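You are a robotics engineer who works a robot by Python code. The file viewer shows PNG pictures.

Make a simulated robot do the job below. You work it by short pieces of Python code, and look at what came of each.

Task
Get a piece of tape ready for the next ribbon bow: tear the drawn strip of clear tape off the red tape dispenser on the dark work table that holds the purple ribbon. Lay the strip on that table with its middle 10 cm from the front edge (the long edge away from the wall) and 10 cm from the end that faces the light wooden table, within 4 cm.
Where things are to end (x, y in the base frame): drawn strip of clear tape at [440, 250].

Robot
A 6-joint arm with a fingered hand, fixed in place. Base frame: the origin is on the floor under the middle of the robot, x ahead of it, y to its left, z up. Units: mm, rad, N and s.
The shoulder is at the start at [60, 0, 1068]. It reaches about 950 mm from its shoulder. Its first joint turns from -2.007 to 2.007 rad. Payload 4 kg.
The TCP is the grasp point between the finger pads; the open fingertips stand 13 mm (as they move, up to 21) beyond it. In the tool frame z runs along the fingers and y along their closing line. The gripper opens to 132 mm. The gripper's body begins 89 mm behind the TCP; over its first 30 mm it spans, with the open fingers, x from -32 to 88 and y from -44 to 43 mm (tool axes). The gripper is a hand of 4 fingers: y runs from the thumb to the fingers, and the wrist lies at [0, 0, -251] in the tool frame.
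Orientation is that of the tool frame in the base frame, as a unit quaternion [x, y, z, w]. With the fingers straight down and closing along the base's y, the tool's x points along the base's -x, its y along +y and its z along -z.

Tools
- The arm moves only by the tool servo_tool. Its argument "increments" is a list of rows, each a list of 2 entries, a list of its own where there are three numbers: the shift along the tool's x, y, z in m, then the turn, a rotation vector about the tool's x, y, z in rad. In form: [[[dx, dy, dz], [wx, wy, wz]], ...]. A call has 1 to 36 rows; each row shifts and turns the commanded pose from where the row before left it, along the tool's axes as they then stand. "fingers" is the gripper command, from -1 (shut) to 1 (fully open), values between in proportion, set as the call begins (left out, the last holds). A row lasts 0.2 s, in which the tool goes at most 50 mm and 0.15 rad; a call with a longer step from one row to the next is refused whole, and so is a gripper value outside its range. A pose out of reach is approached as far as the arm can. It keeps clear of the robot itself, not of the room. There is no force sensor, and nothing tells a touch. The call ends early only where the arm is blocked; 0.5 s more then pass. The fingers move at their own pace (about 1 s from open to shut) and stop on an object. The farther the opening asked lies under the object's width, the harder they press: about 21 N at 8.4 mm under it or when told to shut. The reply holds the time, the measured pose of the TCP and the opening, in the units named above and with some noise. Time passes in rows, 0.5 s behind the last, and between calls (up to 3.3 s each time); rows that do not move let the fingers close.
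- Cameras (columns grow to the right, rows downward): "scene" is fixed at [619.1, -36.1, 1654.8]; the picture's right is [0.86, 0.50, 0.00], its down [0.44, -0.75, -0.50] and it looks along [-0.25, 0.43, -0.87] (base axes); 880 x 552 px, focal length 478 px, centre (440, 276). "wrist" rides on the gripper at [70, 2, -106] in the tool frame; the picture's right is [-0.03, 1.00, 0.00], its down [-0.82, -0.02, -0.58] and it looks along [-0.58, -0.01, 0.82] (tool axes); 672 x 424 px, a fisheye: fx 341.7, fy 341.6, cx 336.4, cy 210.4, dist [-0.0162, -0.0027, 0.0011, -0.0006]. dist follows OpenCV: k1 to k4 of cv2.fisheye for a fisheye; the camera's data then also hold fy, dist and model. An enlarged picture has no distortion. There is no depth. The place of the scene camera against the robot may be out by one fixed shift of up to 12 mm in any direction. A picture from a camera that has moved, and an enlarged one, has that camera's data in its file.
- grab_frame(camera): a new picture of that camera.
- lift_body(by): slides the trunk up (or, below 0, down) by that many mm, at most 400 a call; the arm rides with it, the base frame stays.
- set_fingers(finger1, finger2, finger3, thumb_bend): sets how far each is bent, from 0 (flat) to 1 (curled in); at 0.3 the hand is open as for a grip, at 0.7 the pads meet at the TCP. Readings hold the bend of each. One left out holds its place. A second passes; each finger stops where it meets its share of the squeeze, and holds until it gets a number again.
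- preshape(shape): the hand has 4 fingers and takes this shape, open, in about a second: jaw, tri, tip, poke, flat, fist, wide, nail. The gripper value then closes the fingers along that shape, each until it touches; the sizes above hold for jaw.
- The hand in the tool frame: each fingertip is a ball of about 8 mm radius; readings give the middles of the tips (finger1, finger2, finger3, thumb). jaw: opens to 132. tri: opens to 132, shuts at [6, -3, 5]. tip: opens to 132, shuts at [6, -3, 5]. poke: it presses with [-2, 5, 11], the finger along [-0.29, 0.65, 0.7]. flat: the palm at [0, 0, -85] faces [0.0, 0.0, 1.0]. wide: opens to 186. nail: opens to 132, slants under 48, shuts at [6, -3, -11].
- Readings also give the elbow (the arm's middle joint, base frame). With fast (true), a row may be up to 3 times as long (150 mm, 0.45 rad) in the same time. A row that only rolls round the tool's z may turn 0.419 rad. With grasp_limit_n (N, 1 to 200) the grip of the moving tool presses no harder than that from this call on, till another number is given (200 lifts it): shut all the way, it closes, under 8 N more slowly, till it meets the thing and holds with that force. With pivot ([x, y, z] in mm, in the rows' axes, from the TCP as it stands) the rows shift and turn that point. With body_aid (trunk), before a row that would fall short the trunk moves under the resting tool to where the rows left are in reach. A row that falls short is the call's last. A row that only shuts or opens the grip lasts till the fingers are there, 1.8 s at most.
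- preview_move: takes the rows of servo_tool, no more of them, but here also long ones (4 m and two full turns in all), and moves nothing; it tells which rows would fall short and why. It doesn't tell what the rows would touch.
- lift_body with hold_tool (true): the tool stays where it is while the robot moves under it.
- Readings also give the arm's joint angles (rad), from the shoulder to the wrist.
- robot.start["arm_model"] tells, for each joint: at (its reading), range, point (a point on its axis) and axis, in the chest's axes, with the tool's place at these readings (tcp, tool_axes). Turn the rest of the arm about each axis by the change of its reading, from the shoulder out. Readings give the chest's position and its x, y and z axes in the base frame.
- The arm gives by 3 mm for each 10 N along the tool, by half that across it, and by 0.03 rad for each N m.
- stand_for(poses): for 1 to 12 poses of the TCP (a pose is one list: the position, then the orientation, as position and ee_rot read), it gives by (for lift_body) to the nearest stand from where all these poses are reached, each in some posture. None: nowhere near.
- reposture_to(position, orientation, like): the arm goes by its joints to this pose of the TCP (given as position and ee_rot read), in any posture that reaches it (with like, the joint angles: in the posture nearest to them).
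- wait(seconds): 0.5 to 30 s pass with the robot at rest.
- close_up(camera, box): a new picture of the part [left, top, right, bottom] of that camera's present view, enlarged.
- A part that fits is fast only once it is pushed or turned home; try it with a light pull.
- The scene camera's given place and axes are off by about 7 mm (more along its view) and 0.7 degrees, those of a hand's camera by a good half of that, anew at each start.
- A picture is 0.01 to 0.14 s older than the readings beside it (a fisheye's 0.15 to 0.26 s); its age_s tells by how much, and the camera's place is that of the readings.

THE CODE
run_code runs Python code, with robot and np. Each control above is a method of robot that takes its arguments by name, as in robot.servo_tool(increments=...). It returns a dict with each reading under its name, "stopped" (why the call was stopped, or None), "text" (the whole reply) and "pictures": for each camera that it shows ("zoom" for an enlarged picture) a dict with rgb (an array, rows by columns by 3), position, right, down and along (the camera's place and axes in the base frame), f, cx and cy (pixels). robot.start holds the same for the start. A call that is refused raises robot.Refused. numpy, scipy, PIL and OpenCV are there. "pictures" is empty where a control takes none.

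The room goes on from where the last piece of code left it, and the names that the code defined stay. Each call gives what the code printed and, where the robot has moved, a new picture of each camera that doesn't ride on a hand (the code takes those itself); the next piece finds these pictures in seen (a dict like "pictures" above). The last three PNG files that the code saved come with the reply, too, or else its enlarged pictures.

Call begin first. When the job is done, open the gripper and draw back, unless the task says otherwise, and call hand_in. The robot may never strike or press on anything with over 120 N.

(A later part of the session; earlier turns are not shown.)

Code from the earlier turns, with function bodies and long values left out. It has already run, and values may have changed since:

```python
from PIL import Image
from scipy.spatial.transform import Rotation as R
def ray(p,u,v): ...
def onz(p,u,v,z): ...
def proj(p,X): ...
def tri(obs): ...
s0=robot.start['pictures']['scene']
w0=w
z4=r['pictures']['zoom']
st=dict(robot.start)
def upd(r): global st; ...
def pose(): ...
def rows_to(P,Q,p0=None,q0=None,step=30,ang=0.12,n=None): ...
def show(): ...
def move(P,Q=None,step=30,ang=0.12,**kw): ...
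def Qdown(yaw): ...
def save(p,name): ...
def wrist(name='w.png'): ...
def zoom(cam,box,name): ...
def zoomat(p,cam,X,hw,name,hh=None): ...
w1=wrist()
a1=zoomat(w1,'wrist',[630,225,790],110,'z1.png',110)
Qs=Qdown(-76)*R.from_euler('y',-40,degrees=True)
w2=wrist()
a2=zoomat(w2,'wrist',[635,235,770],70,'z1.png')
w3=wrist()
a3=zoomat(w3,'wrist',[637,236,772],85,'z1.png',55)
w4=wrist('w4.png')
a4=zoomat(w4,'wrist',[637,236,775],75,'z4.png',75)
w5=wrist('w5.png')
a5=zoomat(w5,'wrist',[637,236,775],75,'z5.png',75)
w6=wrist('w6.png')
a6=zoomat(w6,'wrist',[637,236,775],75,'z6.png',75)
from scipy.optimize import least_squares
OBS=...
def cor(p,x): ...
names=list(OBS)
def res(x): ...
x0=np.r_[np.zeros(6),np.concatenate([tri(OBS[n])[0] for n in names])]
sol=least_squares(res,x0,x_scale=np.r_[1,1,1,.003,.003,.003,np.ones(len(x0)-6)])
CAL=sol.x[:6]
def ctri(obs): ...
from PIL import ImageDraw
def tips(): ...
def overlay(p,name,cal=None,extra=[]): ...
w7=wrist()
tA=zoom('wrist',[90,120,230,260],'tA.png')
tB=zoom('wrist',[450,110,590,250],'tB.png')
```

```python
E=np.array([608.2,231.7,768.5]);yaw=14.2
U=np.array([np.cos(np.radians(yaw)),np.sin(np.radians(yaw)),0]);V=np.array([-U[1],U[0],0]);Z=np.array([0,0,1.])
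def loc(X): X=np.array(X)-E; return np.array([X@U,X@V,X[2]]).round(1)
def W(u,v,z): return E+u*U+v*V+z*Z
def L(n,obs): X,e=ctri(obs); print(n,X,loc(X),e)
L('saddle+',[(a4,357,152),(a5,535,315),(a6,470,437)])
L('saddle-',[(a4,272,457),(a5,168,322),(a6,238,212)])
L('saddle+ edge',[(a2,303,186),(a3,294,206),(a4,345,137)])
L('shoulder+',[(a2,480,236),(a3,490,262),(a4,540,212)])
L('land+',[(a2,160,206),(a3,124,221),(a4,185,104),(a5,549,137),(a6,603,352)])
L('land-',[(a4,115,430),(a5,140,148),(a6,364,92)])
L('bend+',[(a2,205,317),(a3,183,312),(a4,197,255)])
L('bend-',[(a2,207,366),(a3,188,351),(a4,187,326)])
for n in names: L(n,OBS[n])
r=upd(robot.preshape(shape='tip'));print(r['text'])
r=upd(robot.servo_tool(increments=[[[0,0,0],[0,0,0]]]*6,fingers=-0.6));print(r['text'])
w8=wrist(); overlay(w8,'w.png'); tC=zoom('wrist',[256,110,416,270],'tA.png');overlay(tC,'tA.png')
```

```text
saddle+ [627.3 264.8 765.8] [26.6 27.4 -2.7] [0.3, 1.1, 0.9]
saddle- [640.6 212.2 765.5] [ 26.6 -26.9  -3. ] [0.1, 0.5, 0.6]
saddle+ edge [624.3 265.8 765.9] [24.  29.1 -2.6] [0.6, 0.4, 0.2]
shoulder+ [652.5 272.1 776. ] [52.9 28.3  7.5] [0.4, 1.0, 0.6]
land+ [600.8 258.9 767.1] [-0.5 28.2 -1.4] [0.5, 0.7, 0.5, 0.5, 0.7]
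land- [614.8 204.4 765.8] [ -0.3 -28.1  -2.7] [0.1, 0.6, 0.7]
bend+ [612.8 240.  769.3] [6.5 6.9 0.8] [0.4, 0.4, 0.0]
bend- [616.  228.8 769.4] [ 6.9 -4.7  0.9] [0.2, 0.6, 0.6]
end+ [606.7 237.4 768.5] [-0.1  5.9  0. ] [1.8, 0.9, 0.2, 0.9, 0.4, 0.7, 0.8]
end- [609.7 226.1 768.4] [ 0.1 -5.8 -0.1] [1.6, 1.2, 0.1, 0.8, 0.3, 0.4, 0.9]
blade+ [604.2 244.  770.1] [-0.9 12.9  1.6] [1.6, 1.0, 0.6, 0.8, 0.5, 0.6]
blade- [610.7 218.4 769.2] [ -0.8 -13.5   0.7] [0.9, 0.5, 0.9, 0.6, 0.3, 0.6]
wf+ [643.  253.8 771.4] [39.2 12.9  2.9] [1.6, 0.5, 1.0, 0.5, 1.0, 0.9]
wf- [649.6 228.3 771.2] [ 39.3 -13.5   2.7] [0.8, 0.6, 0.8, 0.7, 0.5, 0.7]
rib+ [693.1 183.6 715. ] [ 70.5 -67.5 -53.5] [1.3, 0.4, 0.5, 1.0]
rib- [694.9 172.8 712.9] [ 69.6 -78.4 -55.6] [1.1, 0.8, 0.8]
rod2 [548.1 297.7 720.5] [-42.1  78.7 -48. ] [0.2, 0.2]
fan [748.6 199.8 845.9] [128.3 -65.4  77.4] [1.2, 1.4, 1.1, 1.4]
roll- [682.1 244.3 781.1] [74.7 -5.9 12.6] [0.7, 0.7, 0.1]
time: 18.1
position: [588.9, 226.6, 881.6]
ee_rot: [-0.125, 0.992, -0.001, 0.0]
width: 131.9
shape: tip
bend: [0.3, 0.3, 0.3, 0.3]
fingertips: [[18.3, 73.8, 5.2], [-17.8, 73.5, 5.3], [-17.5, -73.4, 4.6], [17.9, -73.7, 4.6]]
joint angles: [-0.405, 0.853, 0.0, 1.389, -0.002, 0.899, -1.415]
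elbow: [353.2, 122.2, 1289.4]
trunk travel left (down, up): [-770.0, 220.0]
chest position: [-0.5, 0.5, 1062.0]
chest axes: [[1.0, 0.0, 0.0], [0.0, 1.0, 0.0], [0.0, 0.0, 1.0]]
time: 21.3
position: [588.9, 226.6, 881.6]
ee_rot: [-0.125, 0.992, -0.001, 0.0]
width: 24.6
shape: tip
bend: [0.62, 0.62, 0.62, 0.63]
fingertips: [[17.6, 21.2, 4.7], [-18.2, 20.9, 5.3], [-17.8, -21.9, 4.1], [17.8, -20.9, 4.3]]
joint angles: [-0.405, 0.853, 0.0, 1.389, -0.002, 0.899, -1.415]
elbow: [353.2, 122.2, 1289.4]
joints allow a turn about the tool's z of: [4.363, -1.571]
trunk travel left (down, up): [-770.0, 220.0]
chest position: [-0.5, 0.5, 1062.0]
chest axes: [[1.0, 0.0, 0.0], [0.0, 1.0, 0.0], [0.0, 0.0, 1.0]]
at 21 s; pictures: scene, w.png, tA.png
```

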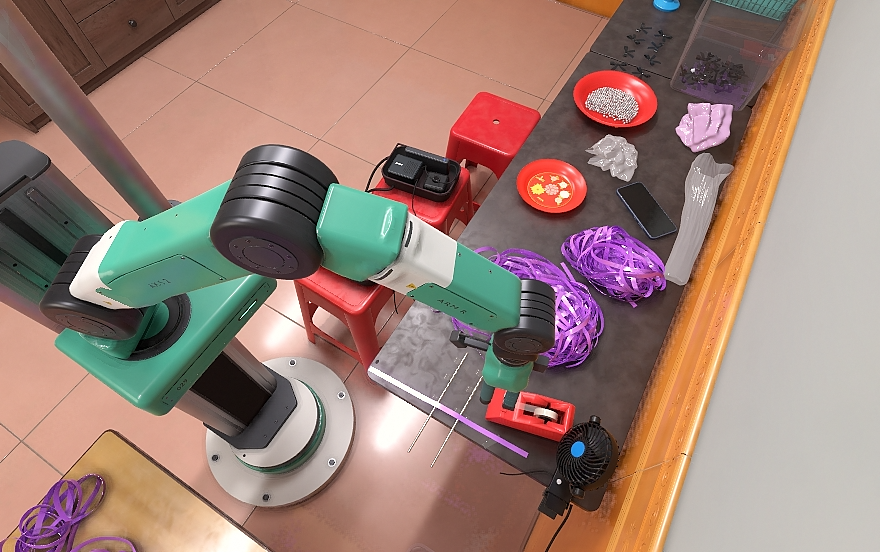

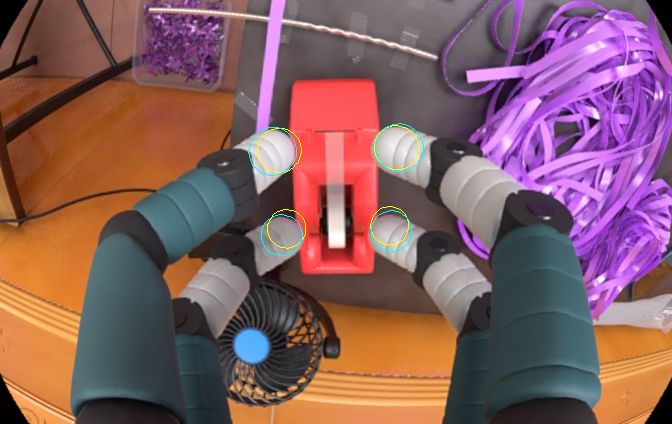

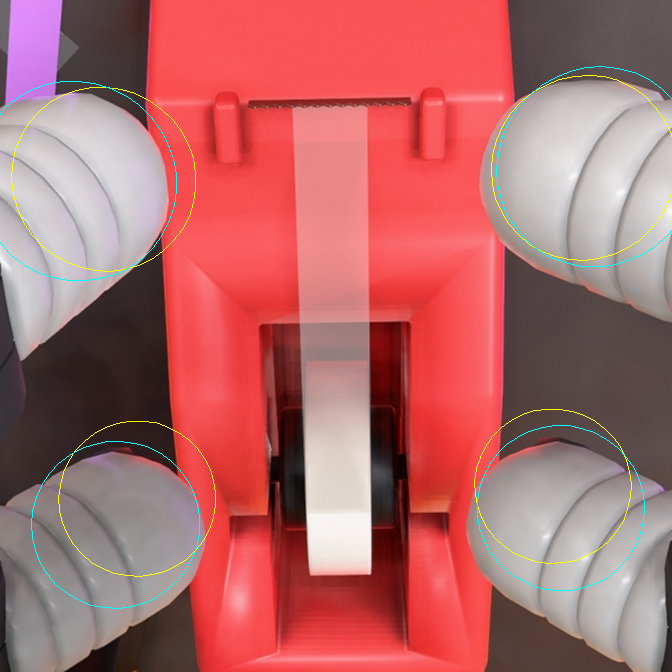

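```python
upd(robot.preshape(shape='jaw'))
for b in (0.62,0.66,0.75,0.63):
    r=upd(robot.set_fingers(finger1=0.3,finger2=b,finger3=b,thumb_bend=0.3));print(b,r['width'],r['bend'],r['fingertips'])
w9=wrist(); overlay(w9,'w.png'); tC=zoom('wrist',[266,160,406,300],'tA.png');overlay(tC,'tA.png')
c=cor(w9,CAL)
for z in (800,820,840): print(z,[loc(onz(c,u,v,z)) for u,v in ((262,281),(195,345),(325,345),(255,406))])
```

```text
0.62 133.0 [0.3, 0.51, 0.51, 0.32] [[18.4, 74.0, 5.9], [-18.5, 36.4, 11.1], [-17.7, -36.8, 11.5], [18.2, -74.4, 5.1]]
0.66 136.8 [0.3, 0.66, 0.66, 0.31] [[18.4, 74.0, 5.9], [-18.2, 15.2, 6.3], [-17.5, -14.9, 6.2], [18.1, -78.4, 3.8]]
0.75 137.3 [0.3, 0.72, 0.72, 0.3] [[18.4, 74.0, 5.9], [-17.9, 6.8, 1.3], [-17.9, -6.2, 2.8], [18.1, -78.4, 3.8]]
0.63 137.1 [0.3, 0.63, 0.63, 0.3] [[18.4, 74.0, 5.9], [-17.4, 19.3, 4.6], [-17.3, -20.0, 5.7], [18.1, -78.4, 3.8]]
800 [array([106.6, -60.2,  31.5]), array([ 209.8, -153.2,   31.5]), array([198.9, -15.3,  31.5]), array([ 370.4, -121.3,   31.5])]
820 [array([ 85.3, -53.5,  51.5]), array([ 177. , -136.2,   51.5]), array([167.3, -13.6,  51.5]), array([ 319.7, -107.8,   51.5])]
840 [array([ 64. , -46.8,  71.5]), array([ 144.1, -119.1,   71.5]), array([135.7, -11.9,  71.5]), array([268.9, -94.3,  71.5])]
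at 27 s; pictures: scene, w.png, tA.png
```

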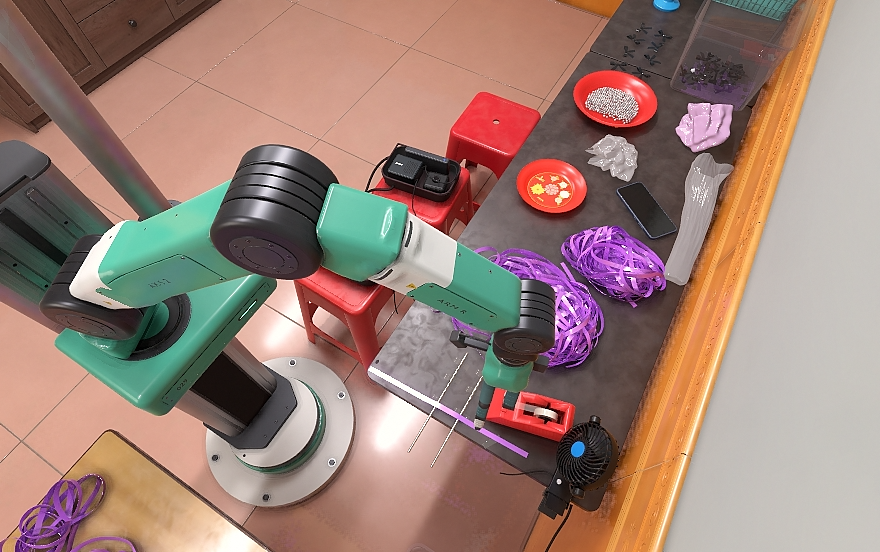

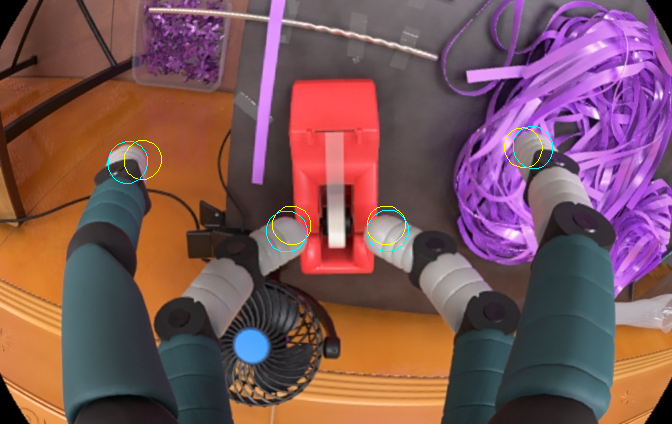

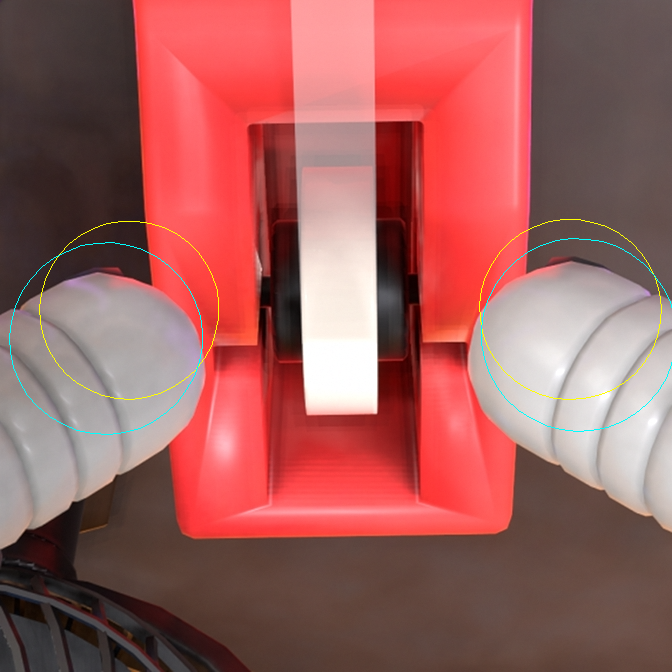

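```python
Qg=Qdown(yaw)
def fine(P,Q,n=2,tol=0.5,**kw):
    for i in range(n):
        upd(robot.wait(seconds=0.5))
        p,q=pose()
        if np.linalg.norm(p-P)<tol and (q.inv()*Q).magnitude()<0.005: break
        upd(robot.servo_tool(increments=rows_to(P,Q,step=10),**kw))
    show()
def tl(): print('tips loc',[loc(t).tolist() for t in tips()[1:3]],st['bend'])
move(W(7.3,0,50),Qg,step=20)
move(W(7.3,0,27),Qg,step=8); fine(W(7.3,0,27),Qg); tl()
w10=wrist(); overlay(w10,'w.png'); a10=zoom('wrist',[246,140,426,320],'tA.png')
overlay(a10,'tA.png',extra=[W(0,6,0),W(0,-6,0),W(25,6,4),W(25,-6,4),W(39.2,13,2.8),W(39.2,-13.4,2.8)])
_=zoom('scene',[460,360,620,470],'z1.png')
```

```text
pos [615.7, 234.1, 818.8] rot [-0.12, 0.993, 0.003, -0.004] w 137.0 j [-0.394, 1.021, 0.0, 1.253, 0.01, 0.871, -1.424] t 27.8
pos [614.8, 233.9, 795.4] rot [-0.125, 0.992, -0.001, -0.001] w 137.0 j [-0.398, 1.052, 0.0, 1.267, -0.002, 0.826, -1.422] t 28.8
pos [616.6, 233.0, 794.6] rot [-0.125, 0.992, -0.001, -0.001] w 137.0 j [-0.396, 1.056, 0.0, 1.26, -0.002, 0.827, -1.424] t 30.8
tips loc [[25.8, 18.5, 21.4], [25.8, -20.8, 20.4]] [0.3, 0.63, 0.63, 0.3]
at 31 s; pictures: scene, w.png, tA.png, z1.png
```

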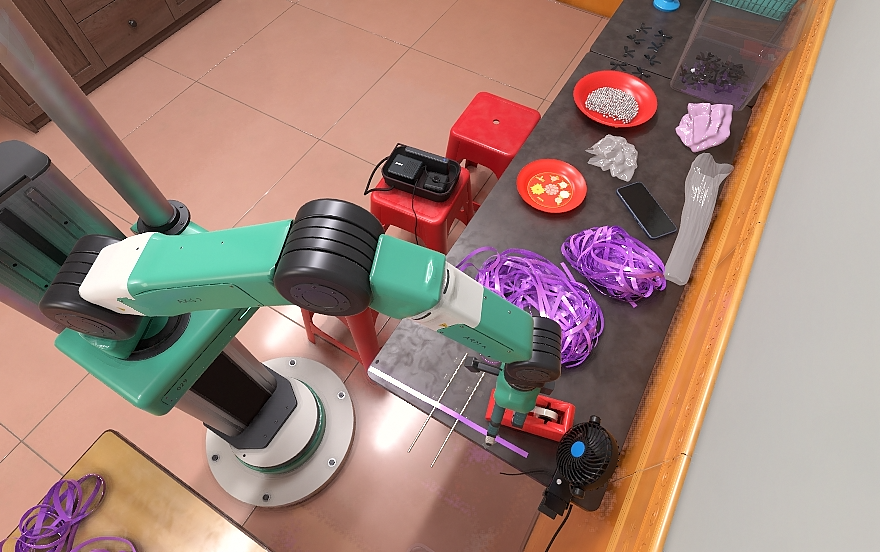

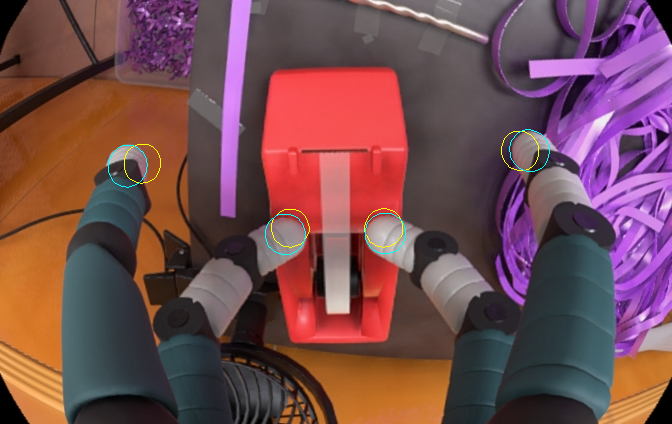

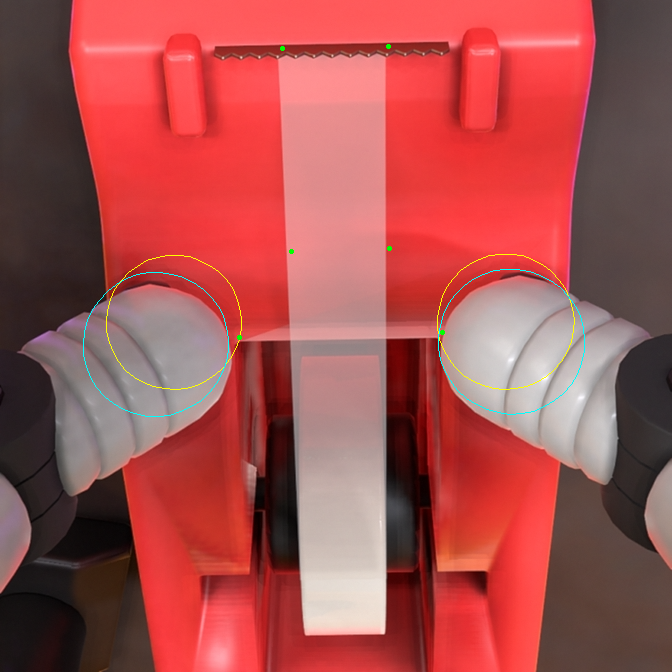

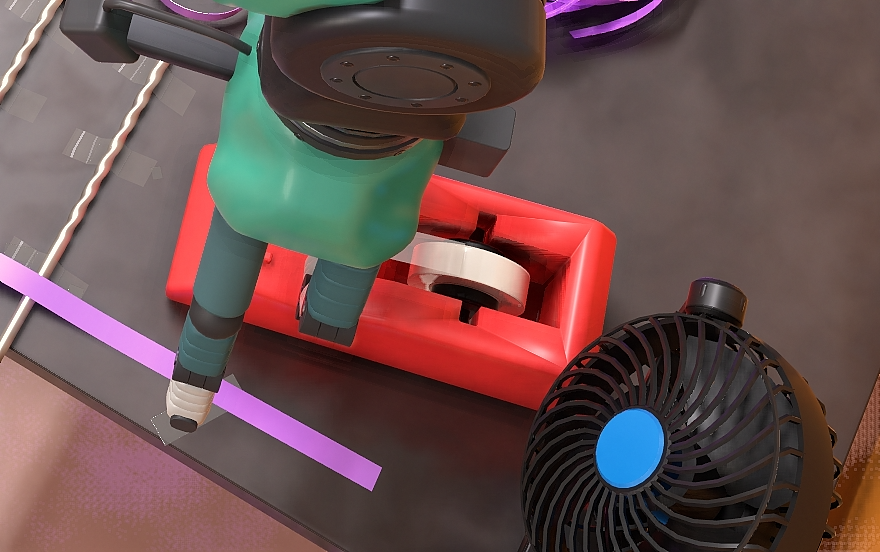

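```python
upd(robot.set_fingers(finger2=0.645,finger3=0.645)); tl()
def nudge(du=0,dv=0,dz=0,n=1,rot=(0,0,0),**kw):
    q=pose()[1]; d=q.inv().apply(du*U+dv*V+dz*Z)/1000/n
    r=upd(robot.servo_tool(increments=[[d.tolist(),(np.array(rot)/n).tolist()]]*n,**kw)); show(); tl(); return r
nudge(-0.8,0.8,-10,n=3,grasp_limit_n=10)
nudge(0,0,-3,n=2)
upd(robot.wait(seconds=0.5));tl()
w11=wrist(); a11=zoom('wrist',[266,150,406,290],'tA.png')
overlay(a11,'tA.png',extra=[W(0,6,0),W(0,-6,0),W(25,6,4),W(25,-6,4),W(39.2,13,2.8),W(39.2,-13.4,2.8)])
_=zoom('scene',[470,375,590,455],'z1.png')
```

```text
tips loc [[26.4, 17.1, 21.7], [26.6, -18.9, 21.2]] [0.3, 0.64, 0.64, 0.3]
pos [615.1, 230.6, 784.1] rot [-0.125, 0.992, -0.001, -0.001] w 138.9 j [-0.396, 1.07, 0.0, 1.265, -0.002, 0.808, -1.424] t 32.6
tips loc [[24.7, 15.2, 11.1], [24.9, -20.8, 10.6]] [0.3, 0.64, 0.64, 0.3]
pos [615.9, 231.6, 783.4] rot [-0.126, 0.992, -0.002, 0.001] w 138.9 j [-0.396, 1.072, 0.0, 1.269, -0.002, 0.803, -1.424] t 33.4
tips loc [[25.7, 16.0, 10.5], [25.9, -20.0, 10.0]] [0.3, 0.64, 0.64, 0.3]
tips loc [[25.7, 16.0, 10.9], [25.9, -20.0, 10.4]] [0.3, 0.64, 0.64, 0.3]
at 34 s; pictures: scene, w.png, tA.png, z1.png
```

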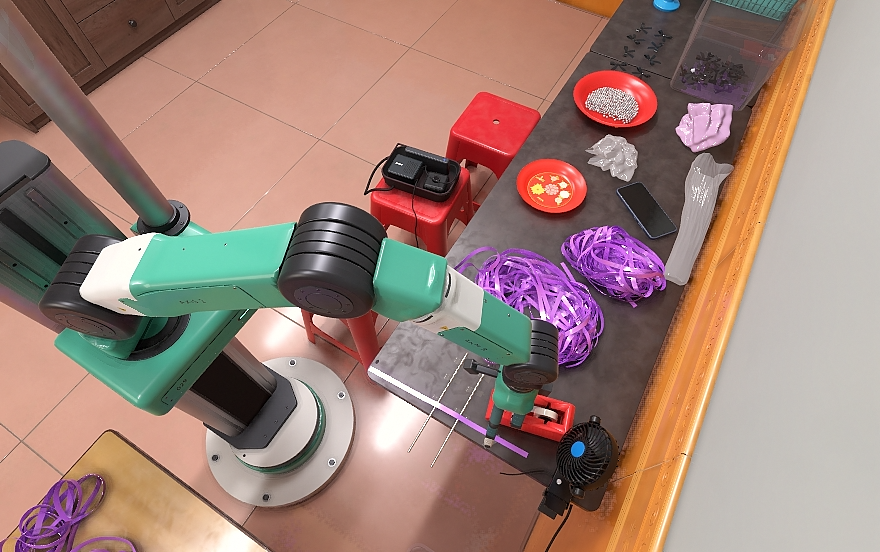

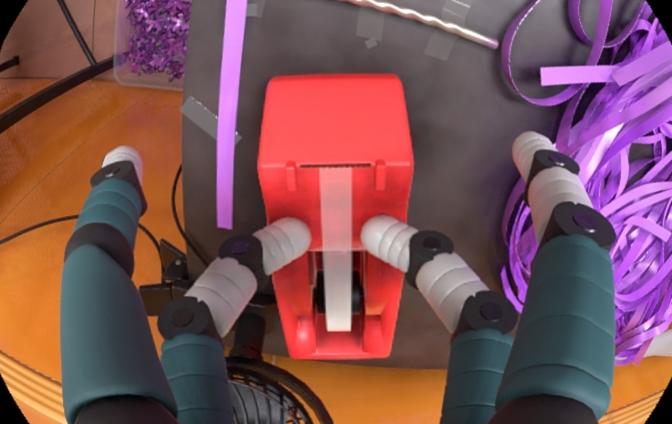

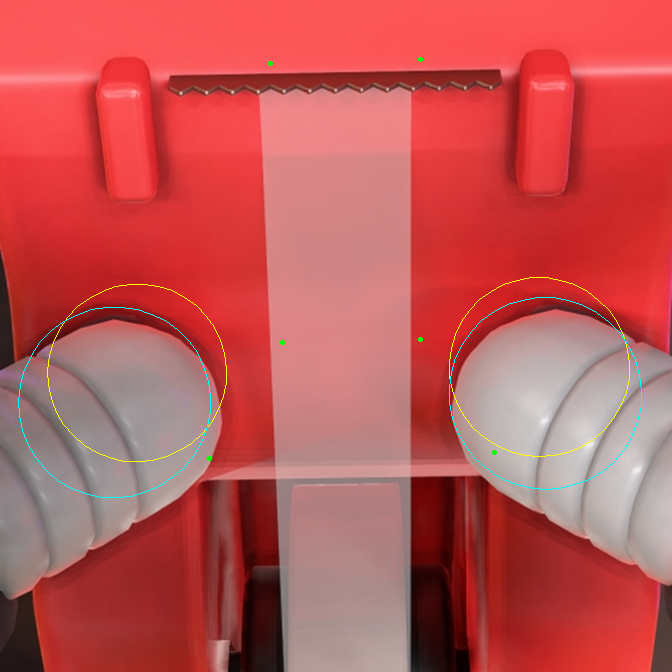

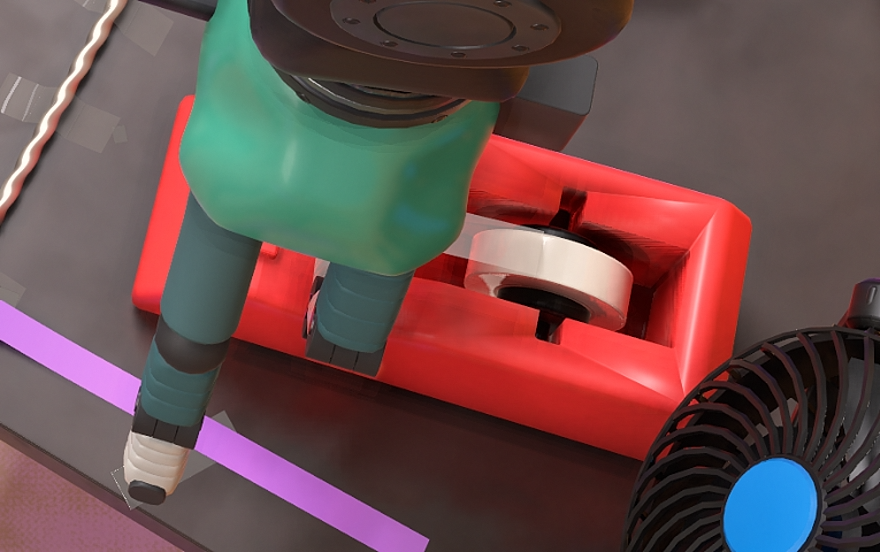

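```python
MP={n:ctri(OBS[n])[0] for n in names}
def shift(p,pts):
    c=cor(p,CAL)
    f=lambda t: np.concatenate([proj(c,MP[n]+t)-np.array(uv) for n,uv in pts.items()])
    s=least_squares(f,np.zeros(3)); return np.array([s.x@U,s.x@V,s.x[2]]).round(1),s.fun.round(0)
print(shift(a11,{'end+':(411,90),'end-':(260,94),'blade+':(501,85),'blade-':(168,91),'wf+':(484,475),'wf-':(200,481)}))
print(shift(a10,{'end+':(385,55),'end-':(279,57),'blade+':(449,51),'blade-':(215,55),'wf+':(440,338),'wf-':(240,341)}))
print(shift(a5,{'end+':(388,150),'end-':(301,152),'blade+':(441,144),'blade-':(248,150),'wf+':(440,407),'wf-':(263,411)}))
for i in range(4):
    upd(robot.wait(seconds=0.5)); print(st['position'],st['ee_rot'],st['fingertips'][1:3],st['chest position'],st['joint angles'])
a12=zoom('wrist',[266,150,406,290],'tA.png')
```

```text
(array([ 2.3, -0.8,  0.7]), array([-2., -2.,  4., -1., -2.,  2., -1., -1., -0.,  1.,  1.,  1.]))
(array([ 1.4, -0.3, -0.8]), array([ 0., -1.,  4.,  0., -1.,  1., -1., -0., -1., -1., -2.,  1.]))
(array([0.1, 0.5, 0.7]), array([ 1., -1.,  2., -0., -0.,  2., -2., -1., -2., -0.,  0.,  1.]))
[615.9, 231.6, 783.8] [-0.126, 0.992, -0.001, 0.002] [[-18.3, 17.9, 4.4], [-18.4, -18.1, 5.0]] [-0.9, 0.3, 1062.0] [-0.396, 1.07, 0.0, 1.271, -0.002, 0.799, -1.424]
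[615.9, 231.6, 783.9] [-0.126, 0.992, -0.001, 0.002] [[-18.3, 17.9, 4.4], [-18.4, -18.1, 5.0]] [-0.9, 0.3, 1062.0] [-0.396, 1.07, 0.0, 1.271, -0.002, 0.799, -1.424]
[615.9, 231.6, 783.9] [-0.126, 0.992, -0.001, 0.002] [[-18.3, 17.9, 4.4], [-18.4, -18.1, 5.0]] [-0.9, 0.3, 1062.0] [-0.396, 1.07, 0.0, 1.271, -0.002, 0.799, -1.424]
[615.9, 231.6, 783.9] [-0.126, 0.992, -0.001, 0.002] [[-18.3, 17.9, 4.4], [-18.4, -18.1, 5.0]] [-0.9, 0.3, 1062.0] [-0.396, 1.07, 0.0, 1.271, -0.002, 0.799, -1.424]
at 36 s; pictures: scene, tA.png
```

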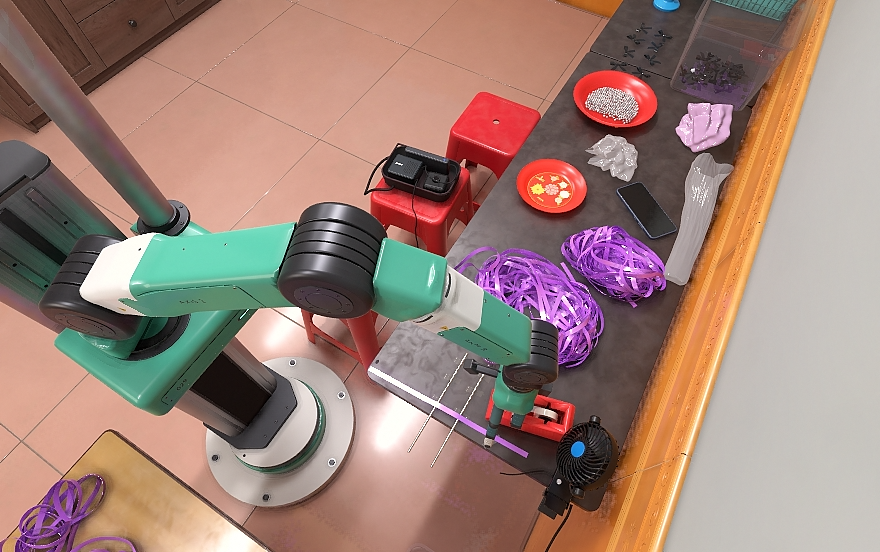

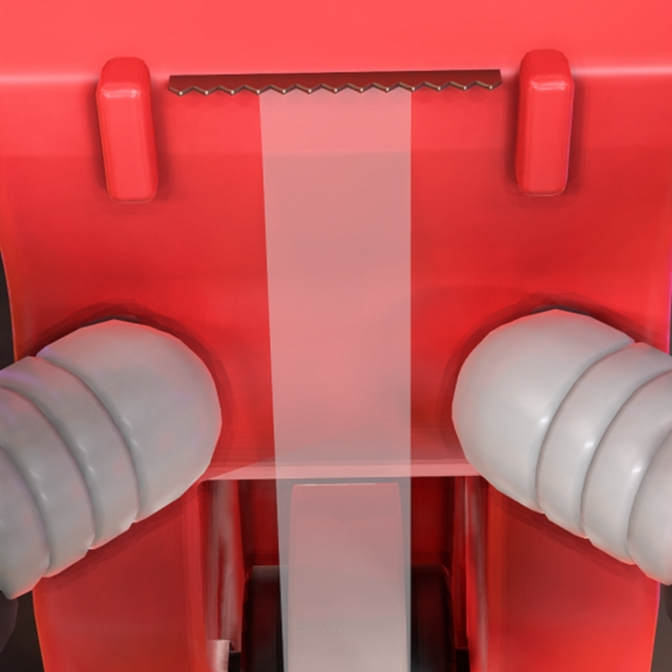

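```python
nudge(0.5,0.8,-2,n=1)
upd(robot.wait(seconds=0.5));show();tl();print(st['fingertips'][1:3])
a13=zoom('wrist',[266,150,406,290],'tA.png')
```

```text
pos [615.9, 232.1, 783.7] rot [-0.125, 0.992, -0.002, 0.002] w 138.9 j [-0.398, 1.072, 0.0, 1.267, -0.005, 0.801, -1.417] t 36.6
tips loc [[25.1, 15.4, 10.0], [26.0, -19.6, 10.3]] [0.3, 0.64, 0.64, 0.3]
pos [615.9, 232.1, 783.5] rot [-0.124, 0.992, -0.002, 0.002] w 138.9 j [-0.398, 1.072, 0.0, 1.267, -0.007, 0.801, -1.414] t 37.1
tips loc [[25.9, 19.2, 9.5], [26.0, -19.6, 10.1]] [0.3, 0.63, 0.64, 0.3]
[[-18.3, 20.7, 5.5], [-18.4, -18.1, 5.0]]
at 37 s; pictures: scene, tA.png
```

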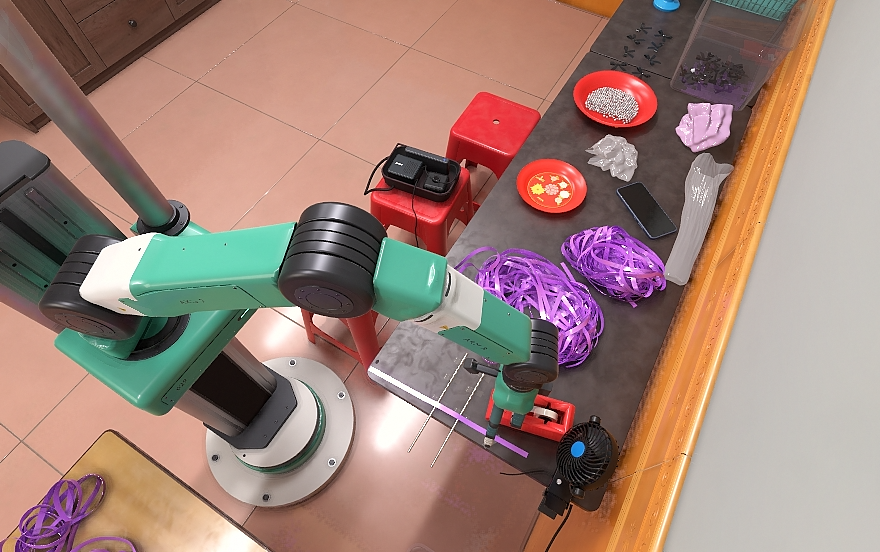

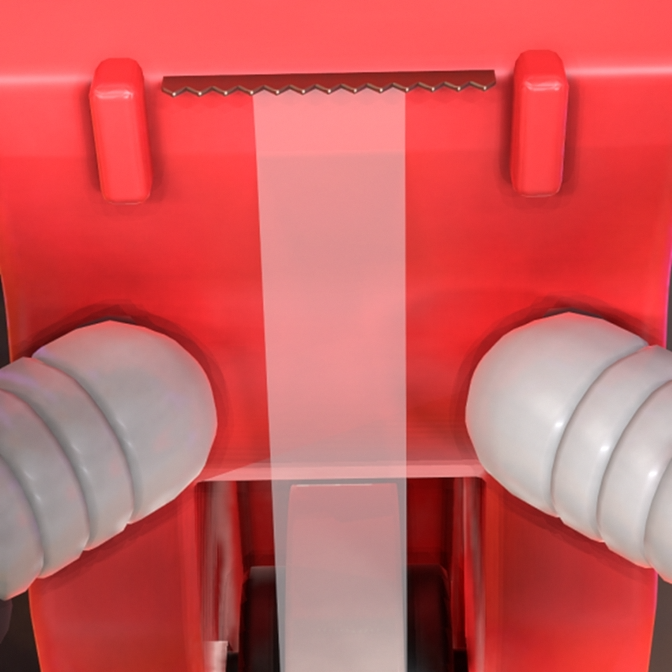

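```python
nudge(0,0,30,n=3)
move([580,220,950],Qg)
P=np.array([600,170,1120.]);xa=P-s0['position'];xa/=np.linalg.norm(xa)
za=np.array([1,0.2,0]);za=za-xa*(za@xa);za/=np.linalg.norm(za)
Qv=R.from_matrix(np.c_[xa,np.cross(za,xa),za]);print(Qv.as_matrix())
print(robot.preview_move(increments=rows_to(P,Qv))['text'])
```

```text
pos [614.5, 233.8, 809.8] rot [-0.125, 0.992, -0.001, 0.0] w 138.9 j [-0.4, 1.026, 0.0, 1.271, -0.002, 0.846, -1.421] t 38.2
tips loc [[25.0, 16.6, 35.7], [25.3, -18.5, 34.8]] [0.3, 0.65, 0.63, 0.3]
pos [580.7, 219.3, 949.3] rot [-0.121, 0.993, -0.001, 0.0] w 138.9 j [-0.398, 0.737, 0.0, 1.384, -0.002, 1.021, -1.414] t 39.7
[[-0.033 -0.183  0.983]
 [ 0.359  0.915  0.183]
 [-0.933  0.359  0.035]]
would fall short: row 7, 8, 9, 10, 11, 12, 13, 14 (row 7: the arm can't take that pose from this posture; short by 11.0 mm and 0.105 rad; another posture of the arm reaches the last pose; with body_aid the robot looks for a place from which the rows are in reach)
fingertips at the last pose, as now bent (base frame): [[592.0, 246.0, 1130.0], [604.0, 180.0, 1143.0], [610.0, 148.0, 1131.0], [618.0, 105.0, 1075.0]]
at 40 s; pictures: scene
```

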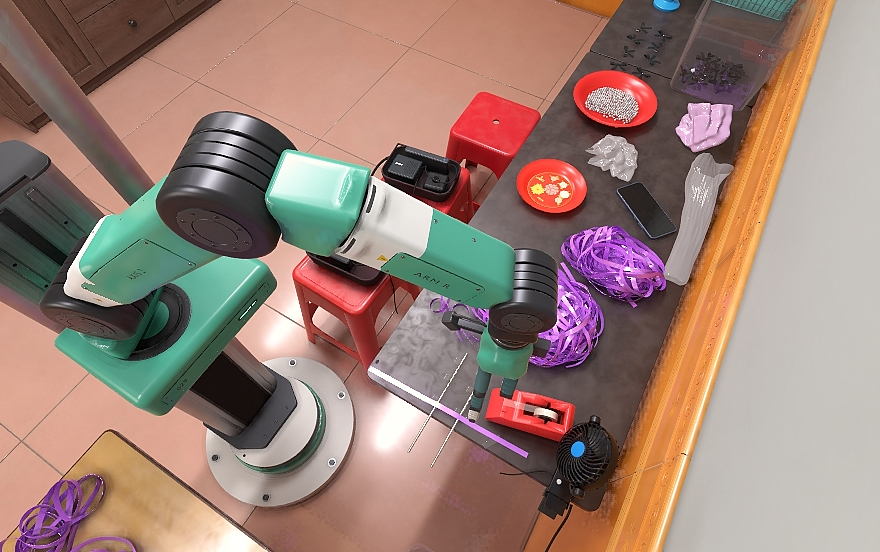

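```python
P=np.array([560,200,1000.]);xa=P-s0['position'];xa/=np.linalg.norm(xa)
za=np.array([0.45,-1,0]);za=za-xa*(za@xa);za/=np.linalg.norm(za)
Qv=R.from_matrix(np.c_[xa,np.cross(za,xa),za])*R.from_euler('y',8,degrees=True);print(Qv.as_matrix())
t=robot.preview_move(increments=rows_to(P,Qv))['text'];print(t)
if t.startswith('every'):
    move(P,Qv)
    upd(robot.wait(seconds=0.5))
    p1=zoomat(s0,'scene',P,45,'z1.png'); print(st['fingertips'])
```

```text
[[-0.14   0.91   0.39 ]
 [ 0.453  0.409 -0.792]
 [-0.881  0.066 -0.469]]
every row is in reach
fingertips at the last pose, as now bent (base frame): [[627.0, 234.0, 987.0], [580.0, 194.0, 1014.0], [548.0, 180.0, 1012.0], [486.0, 173.0, 978.0]]
pos [558.5, 200.9, 1000.7] rot [0.48, 0.71, -0.256, 0.447] w 138.9 j [-0.784, 0.853, 0.0, 1.447, -0.998, 1.47, 0.859] t 43.0
[[18.4, 74.0, 5.9], [-18.4, 16.1, 5.6], [-18.6, -19.0, 6.5], [18.7, -80.2, 3.7]]
at 44 s; pictures: scene, z1.png
```

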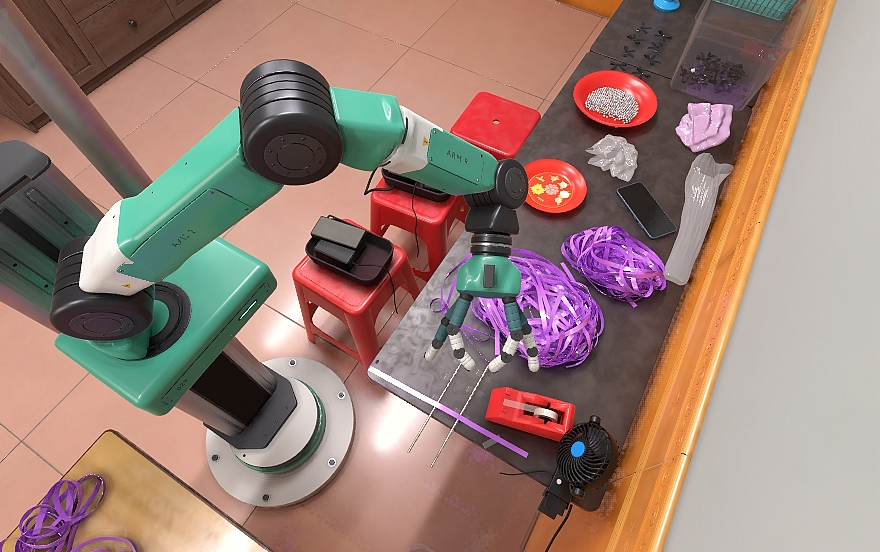

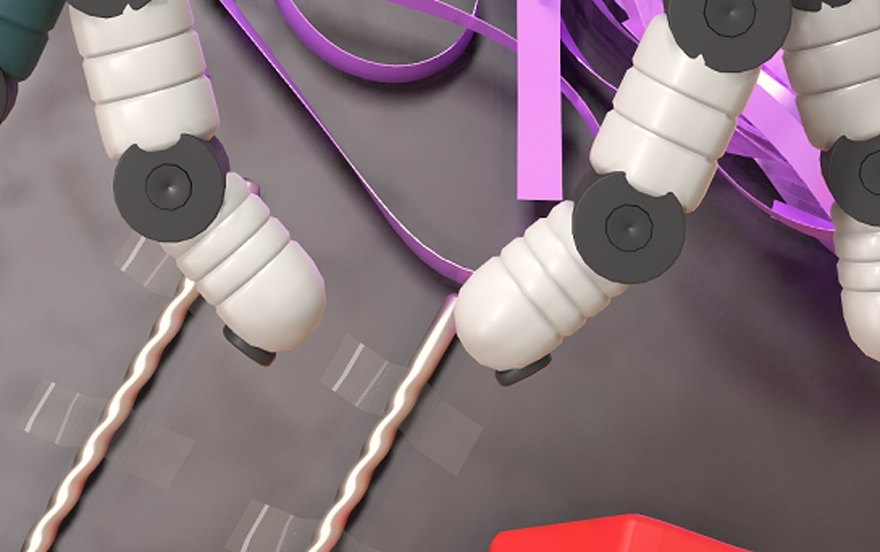

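```python
upd(robot.preshape(shape='nail'))
ims=[]
for f in (-0.6,-0.82,-1):
    r=upd(robot.servo_tool(increments=[[[0,0,0],[0,0,0]]]*6,fingers=f));upd(robot.wait(seconds=1.5));print(f,st['width'],st['bend'],st['fingertips'])
    p=zoomat(s0,'scene',P+np.array([0,10,10]),45,'n%d.png'%len(ims));ims.append(p)
```

```text
-0.6 25.7 [0.67, 0.68, 0.68, 0.52] [[16.8, 20.9, -10.8], [-18.6, 20.8, -9.9], [-18.0, -20.7, -10.3], [17.6, -20.6, -11.1]]
-0.82 11.2 [0.72, 0.72, 0.72, 0.57] [[17.2, 13.9, -11.8], [-17.7, 15.2, -11.1], [-17.1, -14.0, -10.8], [18.4, -13.5, -9.9]]
-1 0.0 [0.76, 0.76, 0.76, 0.85] [[18.5, 5.0, -11.5], [-17.8, 6.5, -10.1], [-17.2, -6.2, -11.4], [18.1, -6.3, -11.2]]
at 56 s; pictures: scene, n0.png, n1.png, n2.png
```

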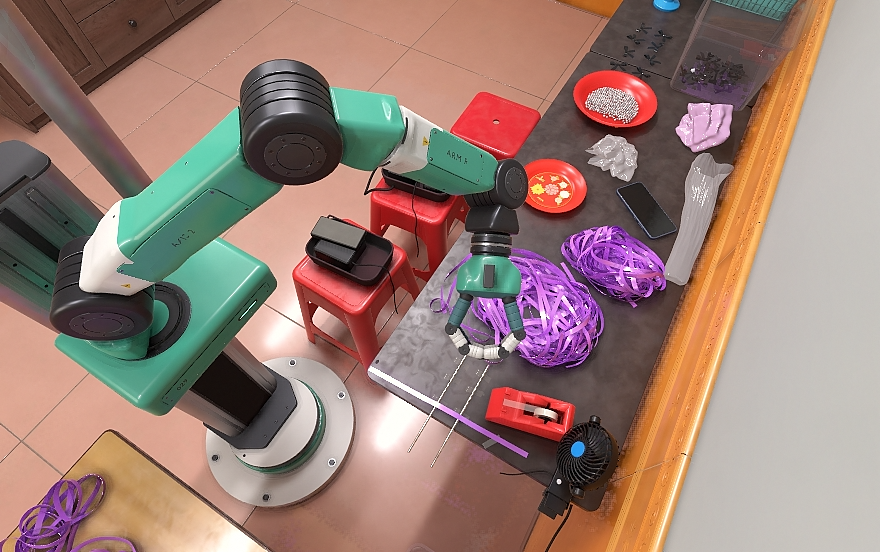

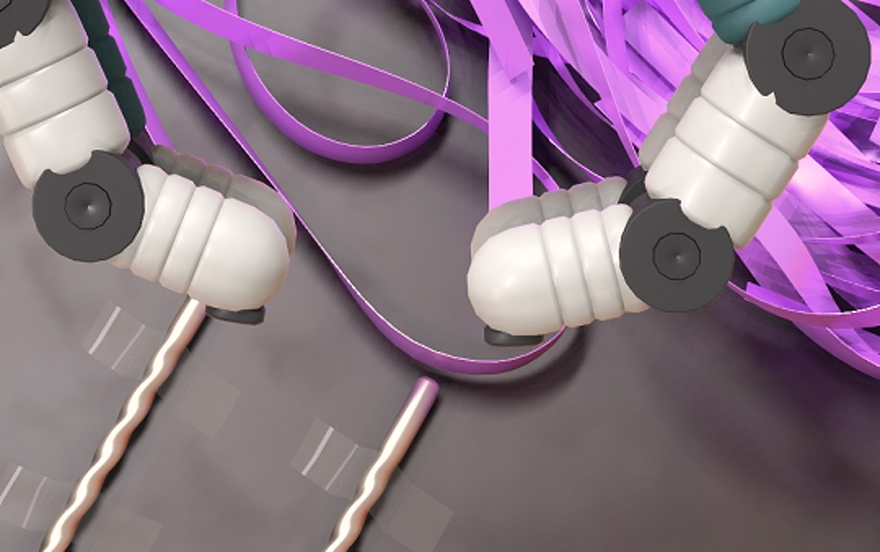

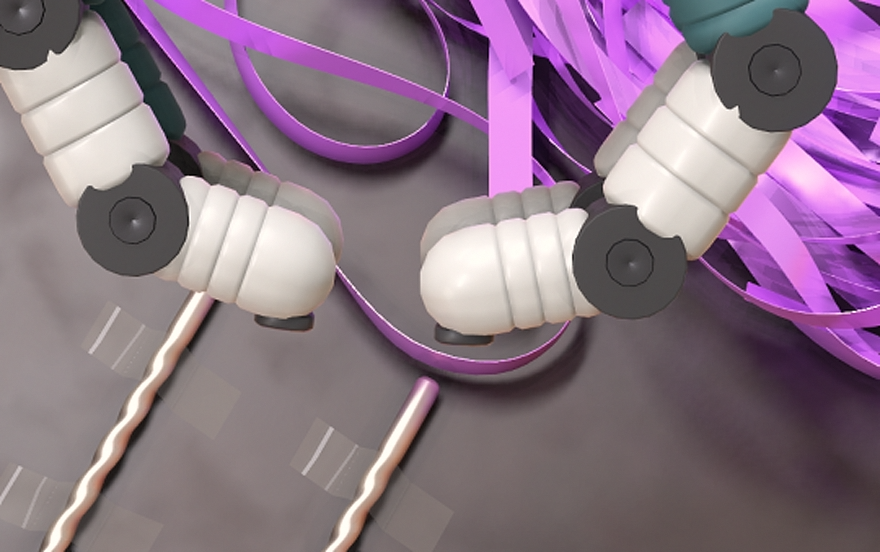

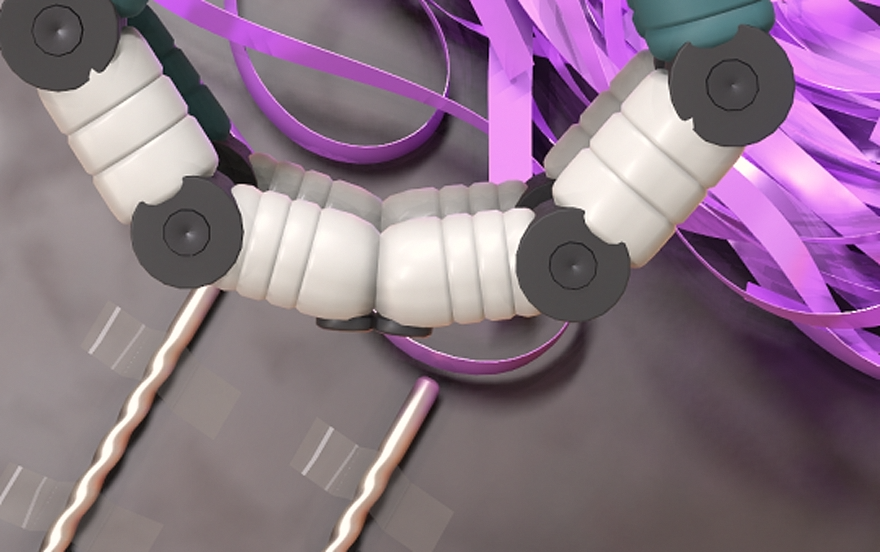

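```python
move([570,220,940],Qg,fingers=-0.66)
move(W(8.5,-0.5,50),Qg,step=20)
move(W(8.5,-0.5,14),Qg,step=8); fine(W(8.5,-0.5,14),Qg,n=1); tl(); print(st['fingertips'])
w14=wrist(); a14=zoom('wrist',[246,140,426,320],'tA.png')
overlay(a14,'tA.png',extra=[W(0,6,0),W(0,-6,0),W(25,6,4),W(25,-6,4),W(39.2,13,2.8),W(39.2,-13.4,2.8)])
_=zoom('scene',[470,375,590,455],'z1.png')
```

```text
pos [572.6, 220.7, 939.7] rot [-0.126, 0.992, 0.002, -0.001] w 20.7 j [-0.403, 0.728, 0.0, 1.44, 0.007, 0.974, -1.424] t 59.2
pos [616.5, 233.4, 818.9] rot [-0.125, 0.992, -0.002, -0.001] w 20.7 j [-0.398, 1.014, 0.0, 1.262, -0.005, 0.867, -1.421] t 61.0
pos [614.6, 232.2, 781.5] rot [-0.121, 0.993, -0.002, 0.0] w 20.7 j [-0.396, 1.075, 0.0, 1.267, -0.005, 0.801, -1.412] t 62.4
pos [617.6, 234.4, 781.8] rot [-0.126, 0.992, 0.004, 0.002] w 20.7 j [-0.393, 1.073, 0.0, 1.264, 0.009, 0.798, -1.435] t 63.5
tips loc [[27.1, 19.3, 25.0], [27.3, -19.0, 23.3]] [0.69, 0.69, 0.69, 0.53]
[[18.2, 19.0, -9.2], [-17.5, 19.0, -11.5], [-17.5, -19.3, -10.1], [18.2, -19.1, -10.6]]
at 64 s; pictures: scene, w.png, tA.png, z1.png
```

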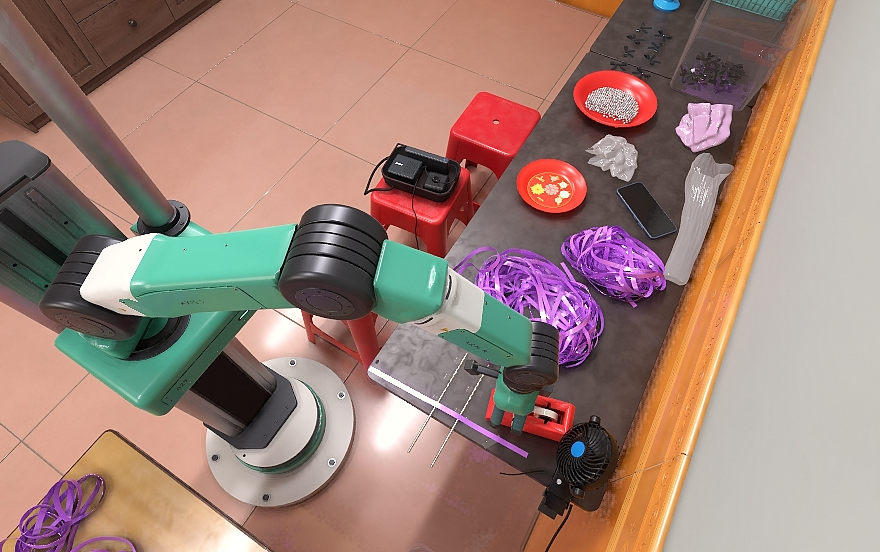

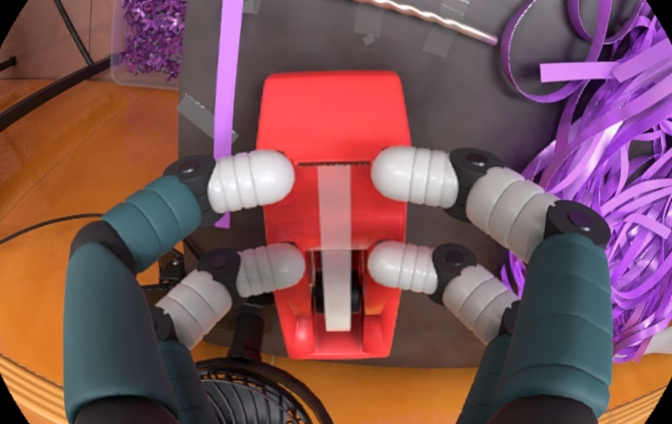

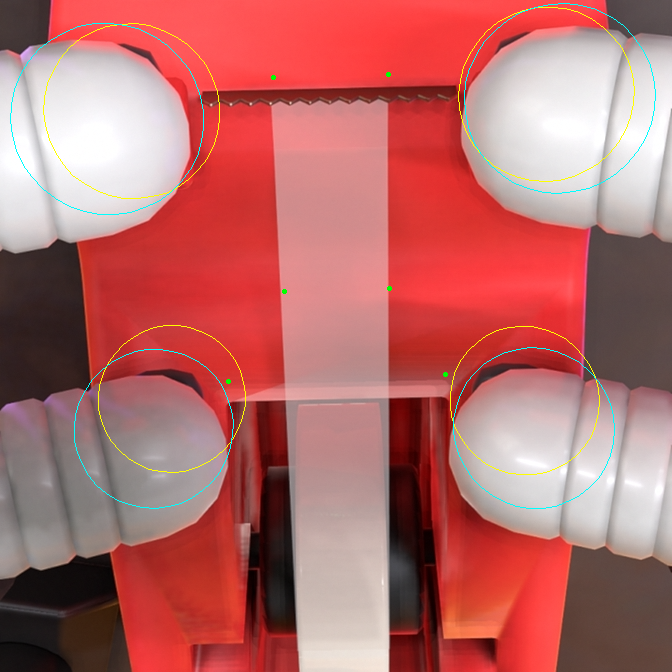

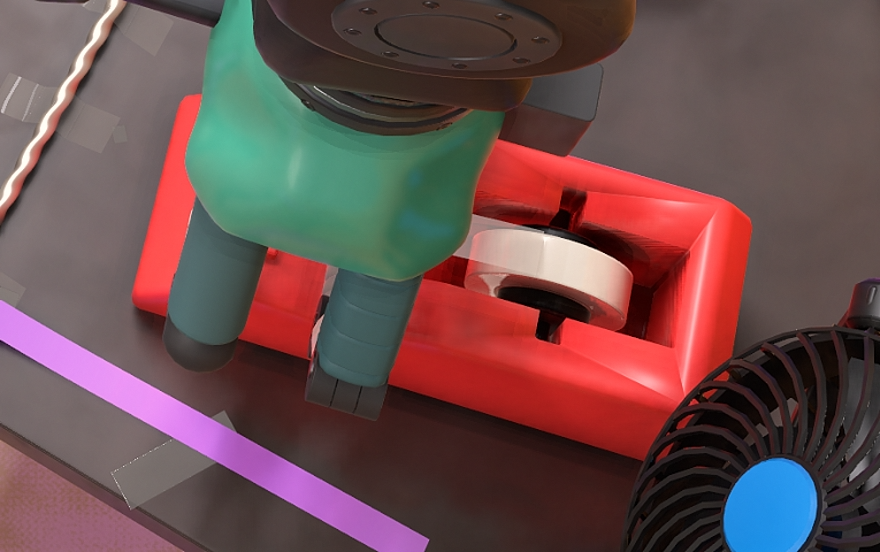

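```python
nudge(-2,0,-10,n=4)
for i in range(3):
    z0=st['position'][2]
    nudge(0,0,-1.5); upd(robot.wait(seconds=0.5)); print('   z',st['position'][2],'moved',round(z0-st['position'][2],1))
w15=wrist(); a15=zoom('wrist',[246,140,426,320],'tA.png')
_=zoom('scene',[470,375,590,455],'z1.png')
```

```text
pos [615.9, 232.3, 773.6] rot [-0.126, 0.992, 0.004, 0.002] w 20.7 j [-0.394, 1.087, 0.0, 1.272, 0.009, 0.777, -1.433] t 64.6
tips loc [[25.0, 17.7, 16.8], [25.2, -20.6, 15.1]] [0.69, 0.69, 0.69, 0.53]
pos [617.2, 233.0, 770.8] rot [-0.126, 0.992, 0.004, 0.002] w 20.7 j [-0.394, 1.091, 0.0, 1.265, 0.009, 0.778, -1.433] t 65.1
tips loc [[26.4, 18.1, 14.0], [26.6, -20.2, 12.3]] [0.69, 0.69, 0.69, 0.53]
   z 771.0 moved 2.6
pos [615.9, 232.8, 770.4] rot [-0.126, 0.992, 0.004, 0.002] w 20.7 j [-0.394, 1.094, 0.0, 1.267, 0.009, 0.773, -1.433] t 66.2
tips loc [[25.1, 18.2, 13.6], [25.3, -20.1, 11.9]] [0.69, 0.69, 0.69, 0.53]
   z 770.4 moved 0.6
pos [616.0, 233.4, 768.9] rot [-0.126, 0.992, 0.004, 0.002] w 20.7 j [-0.396, 1.096, 0.0, 1.267, 0.009, 0.771, -1.431] t 67.3
tips loc [[25.3, 18.7, 12.1], [25.5, -19.6, 10.4]] [0.69, 0.69, 0.69, 0.53]
   z 768.9 moved 1.5
at 68 s; pictures: scene, w.png, tA.png, z1.png
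```

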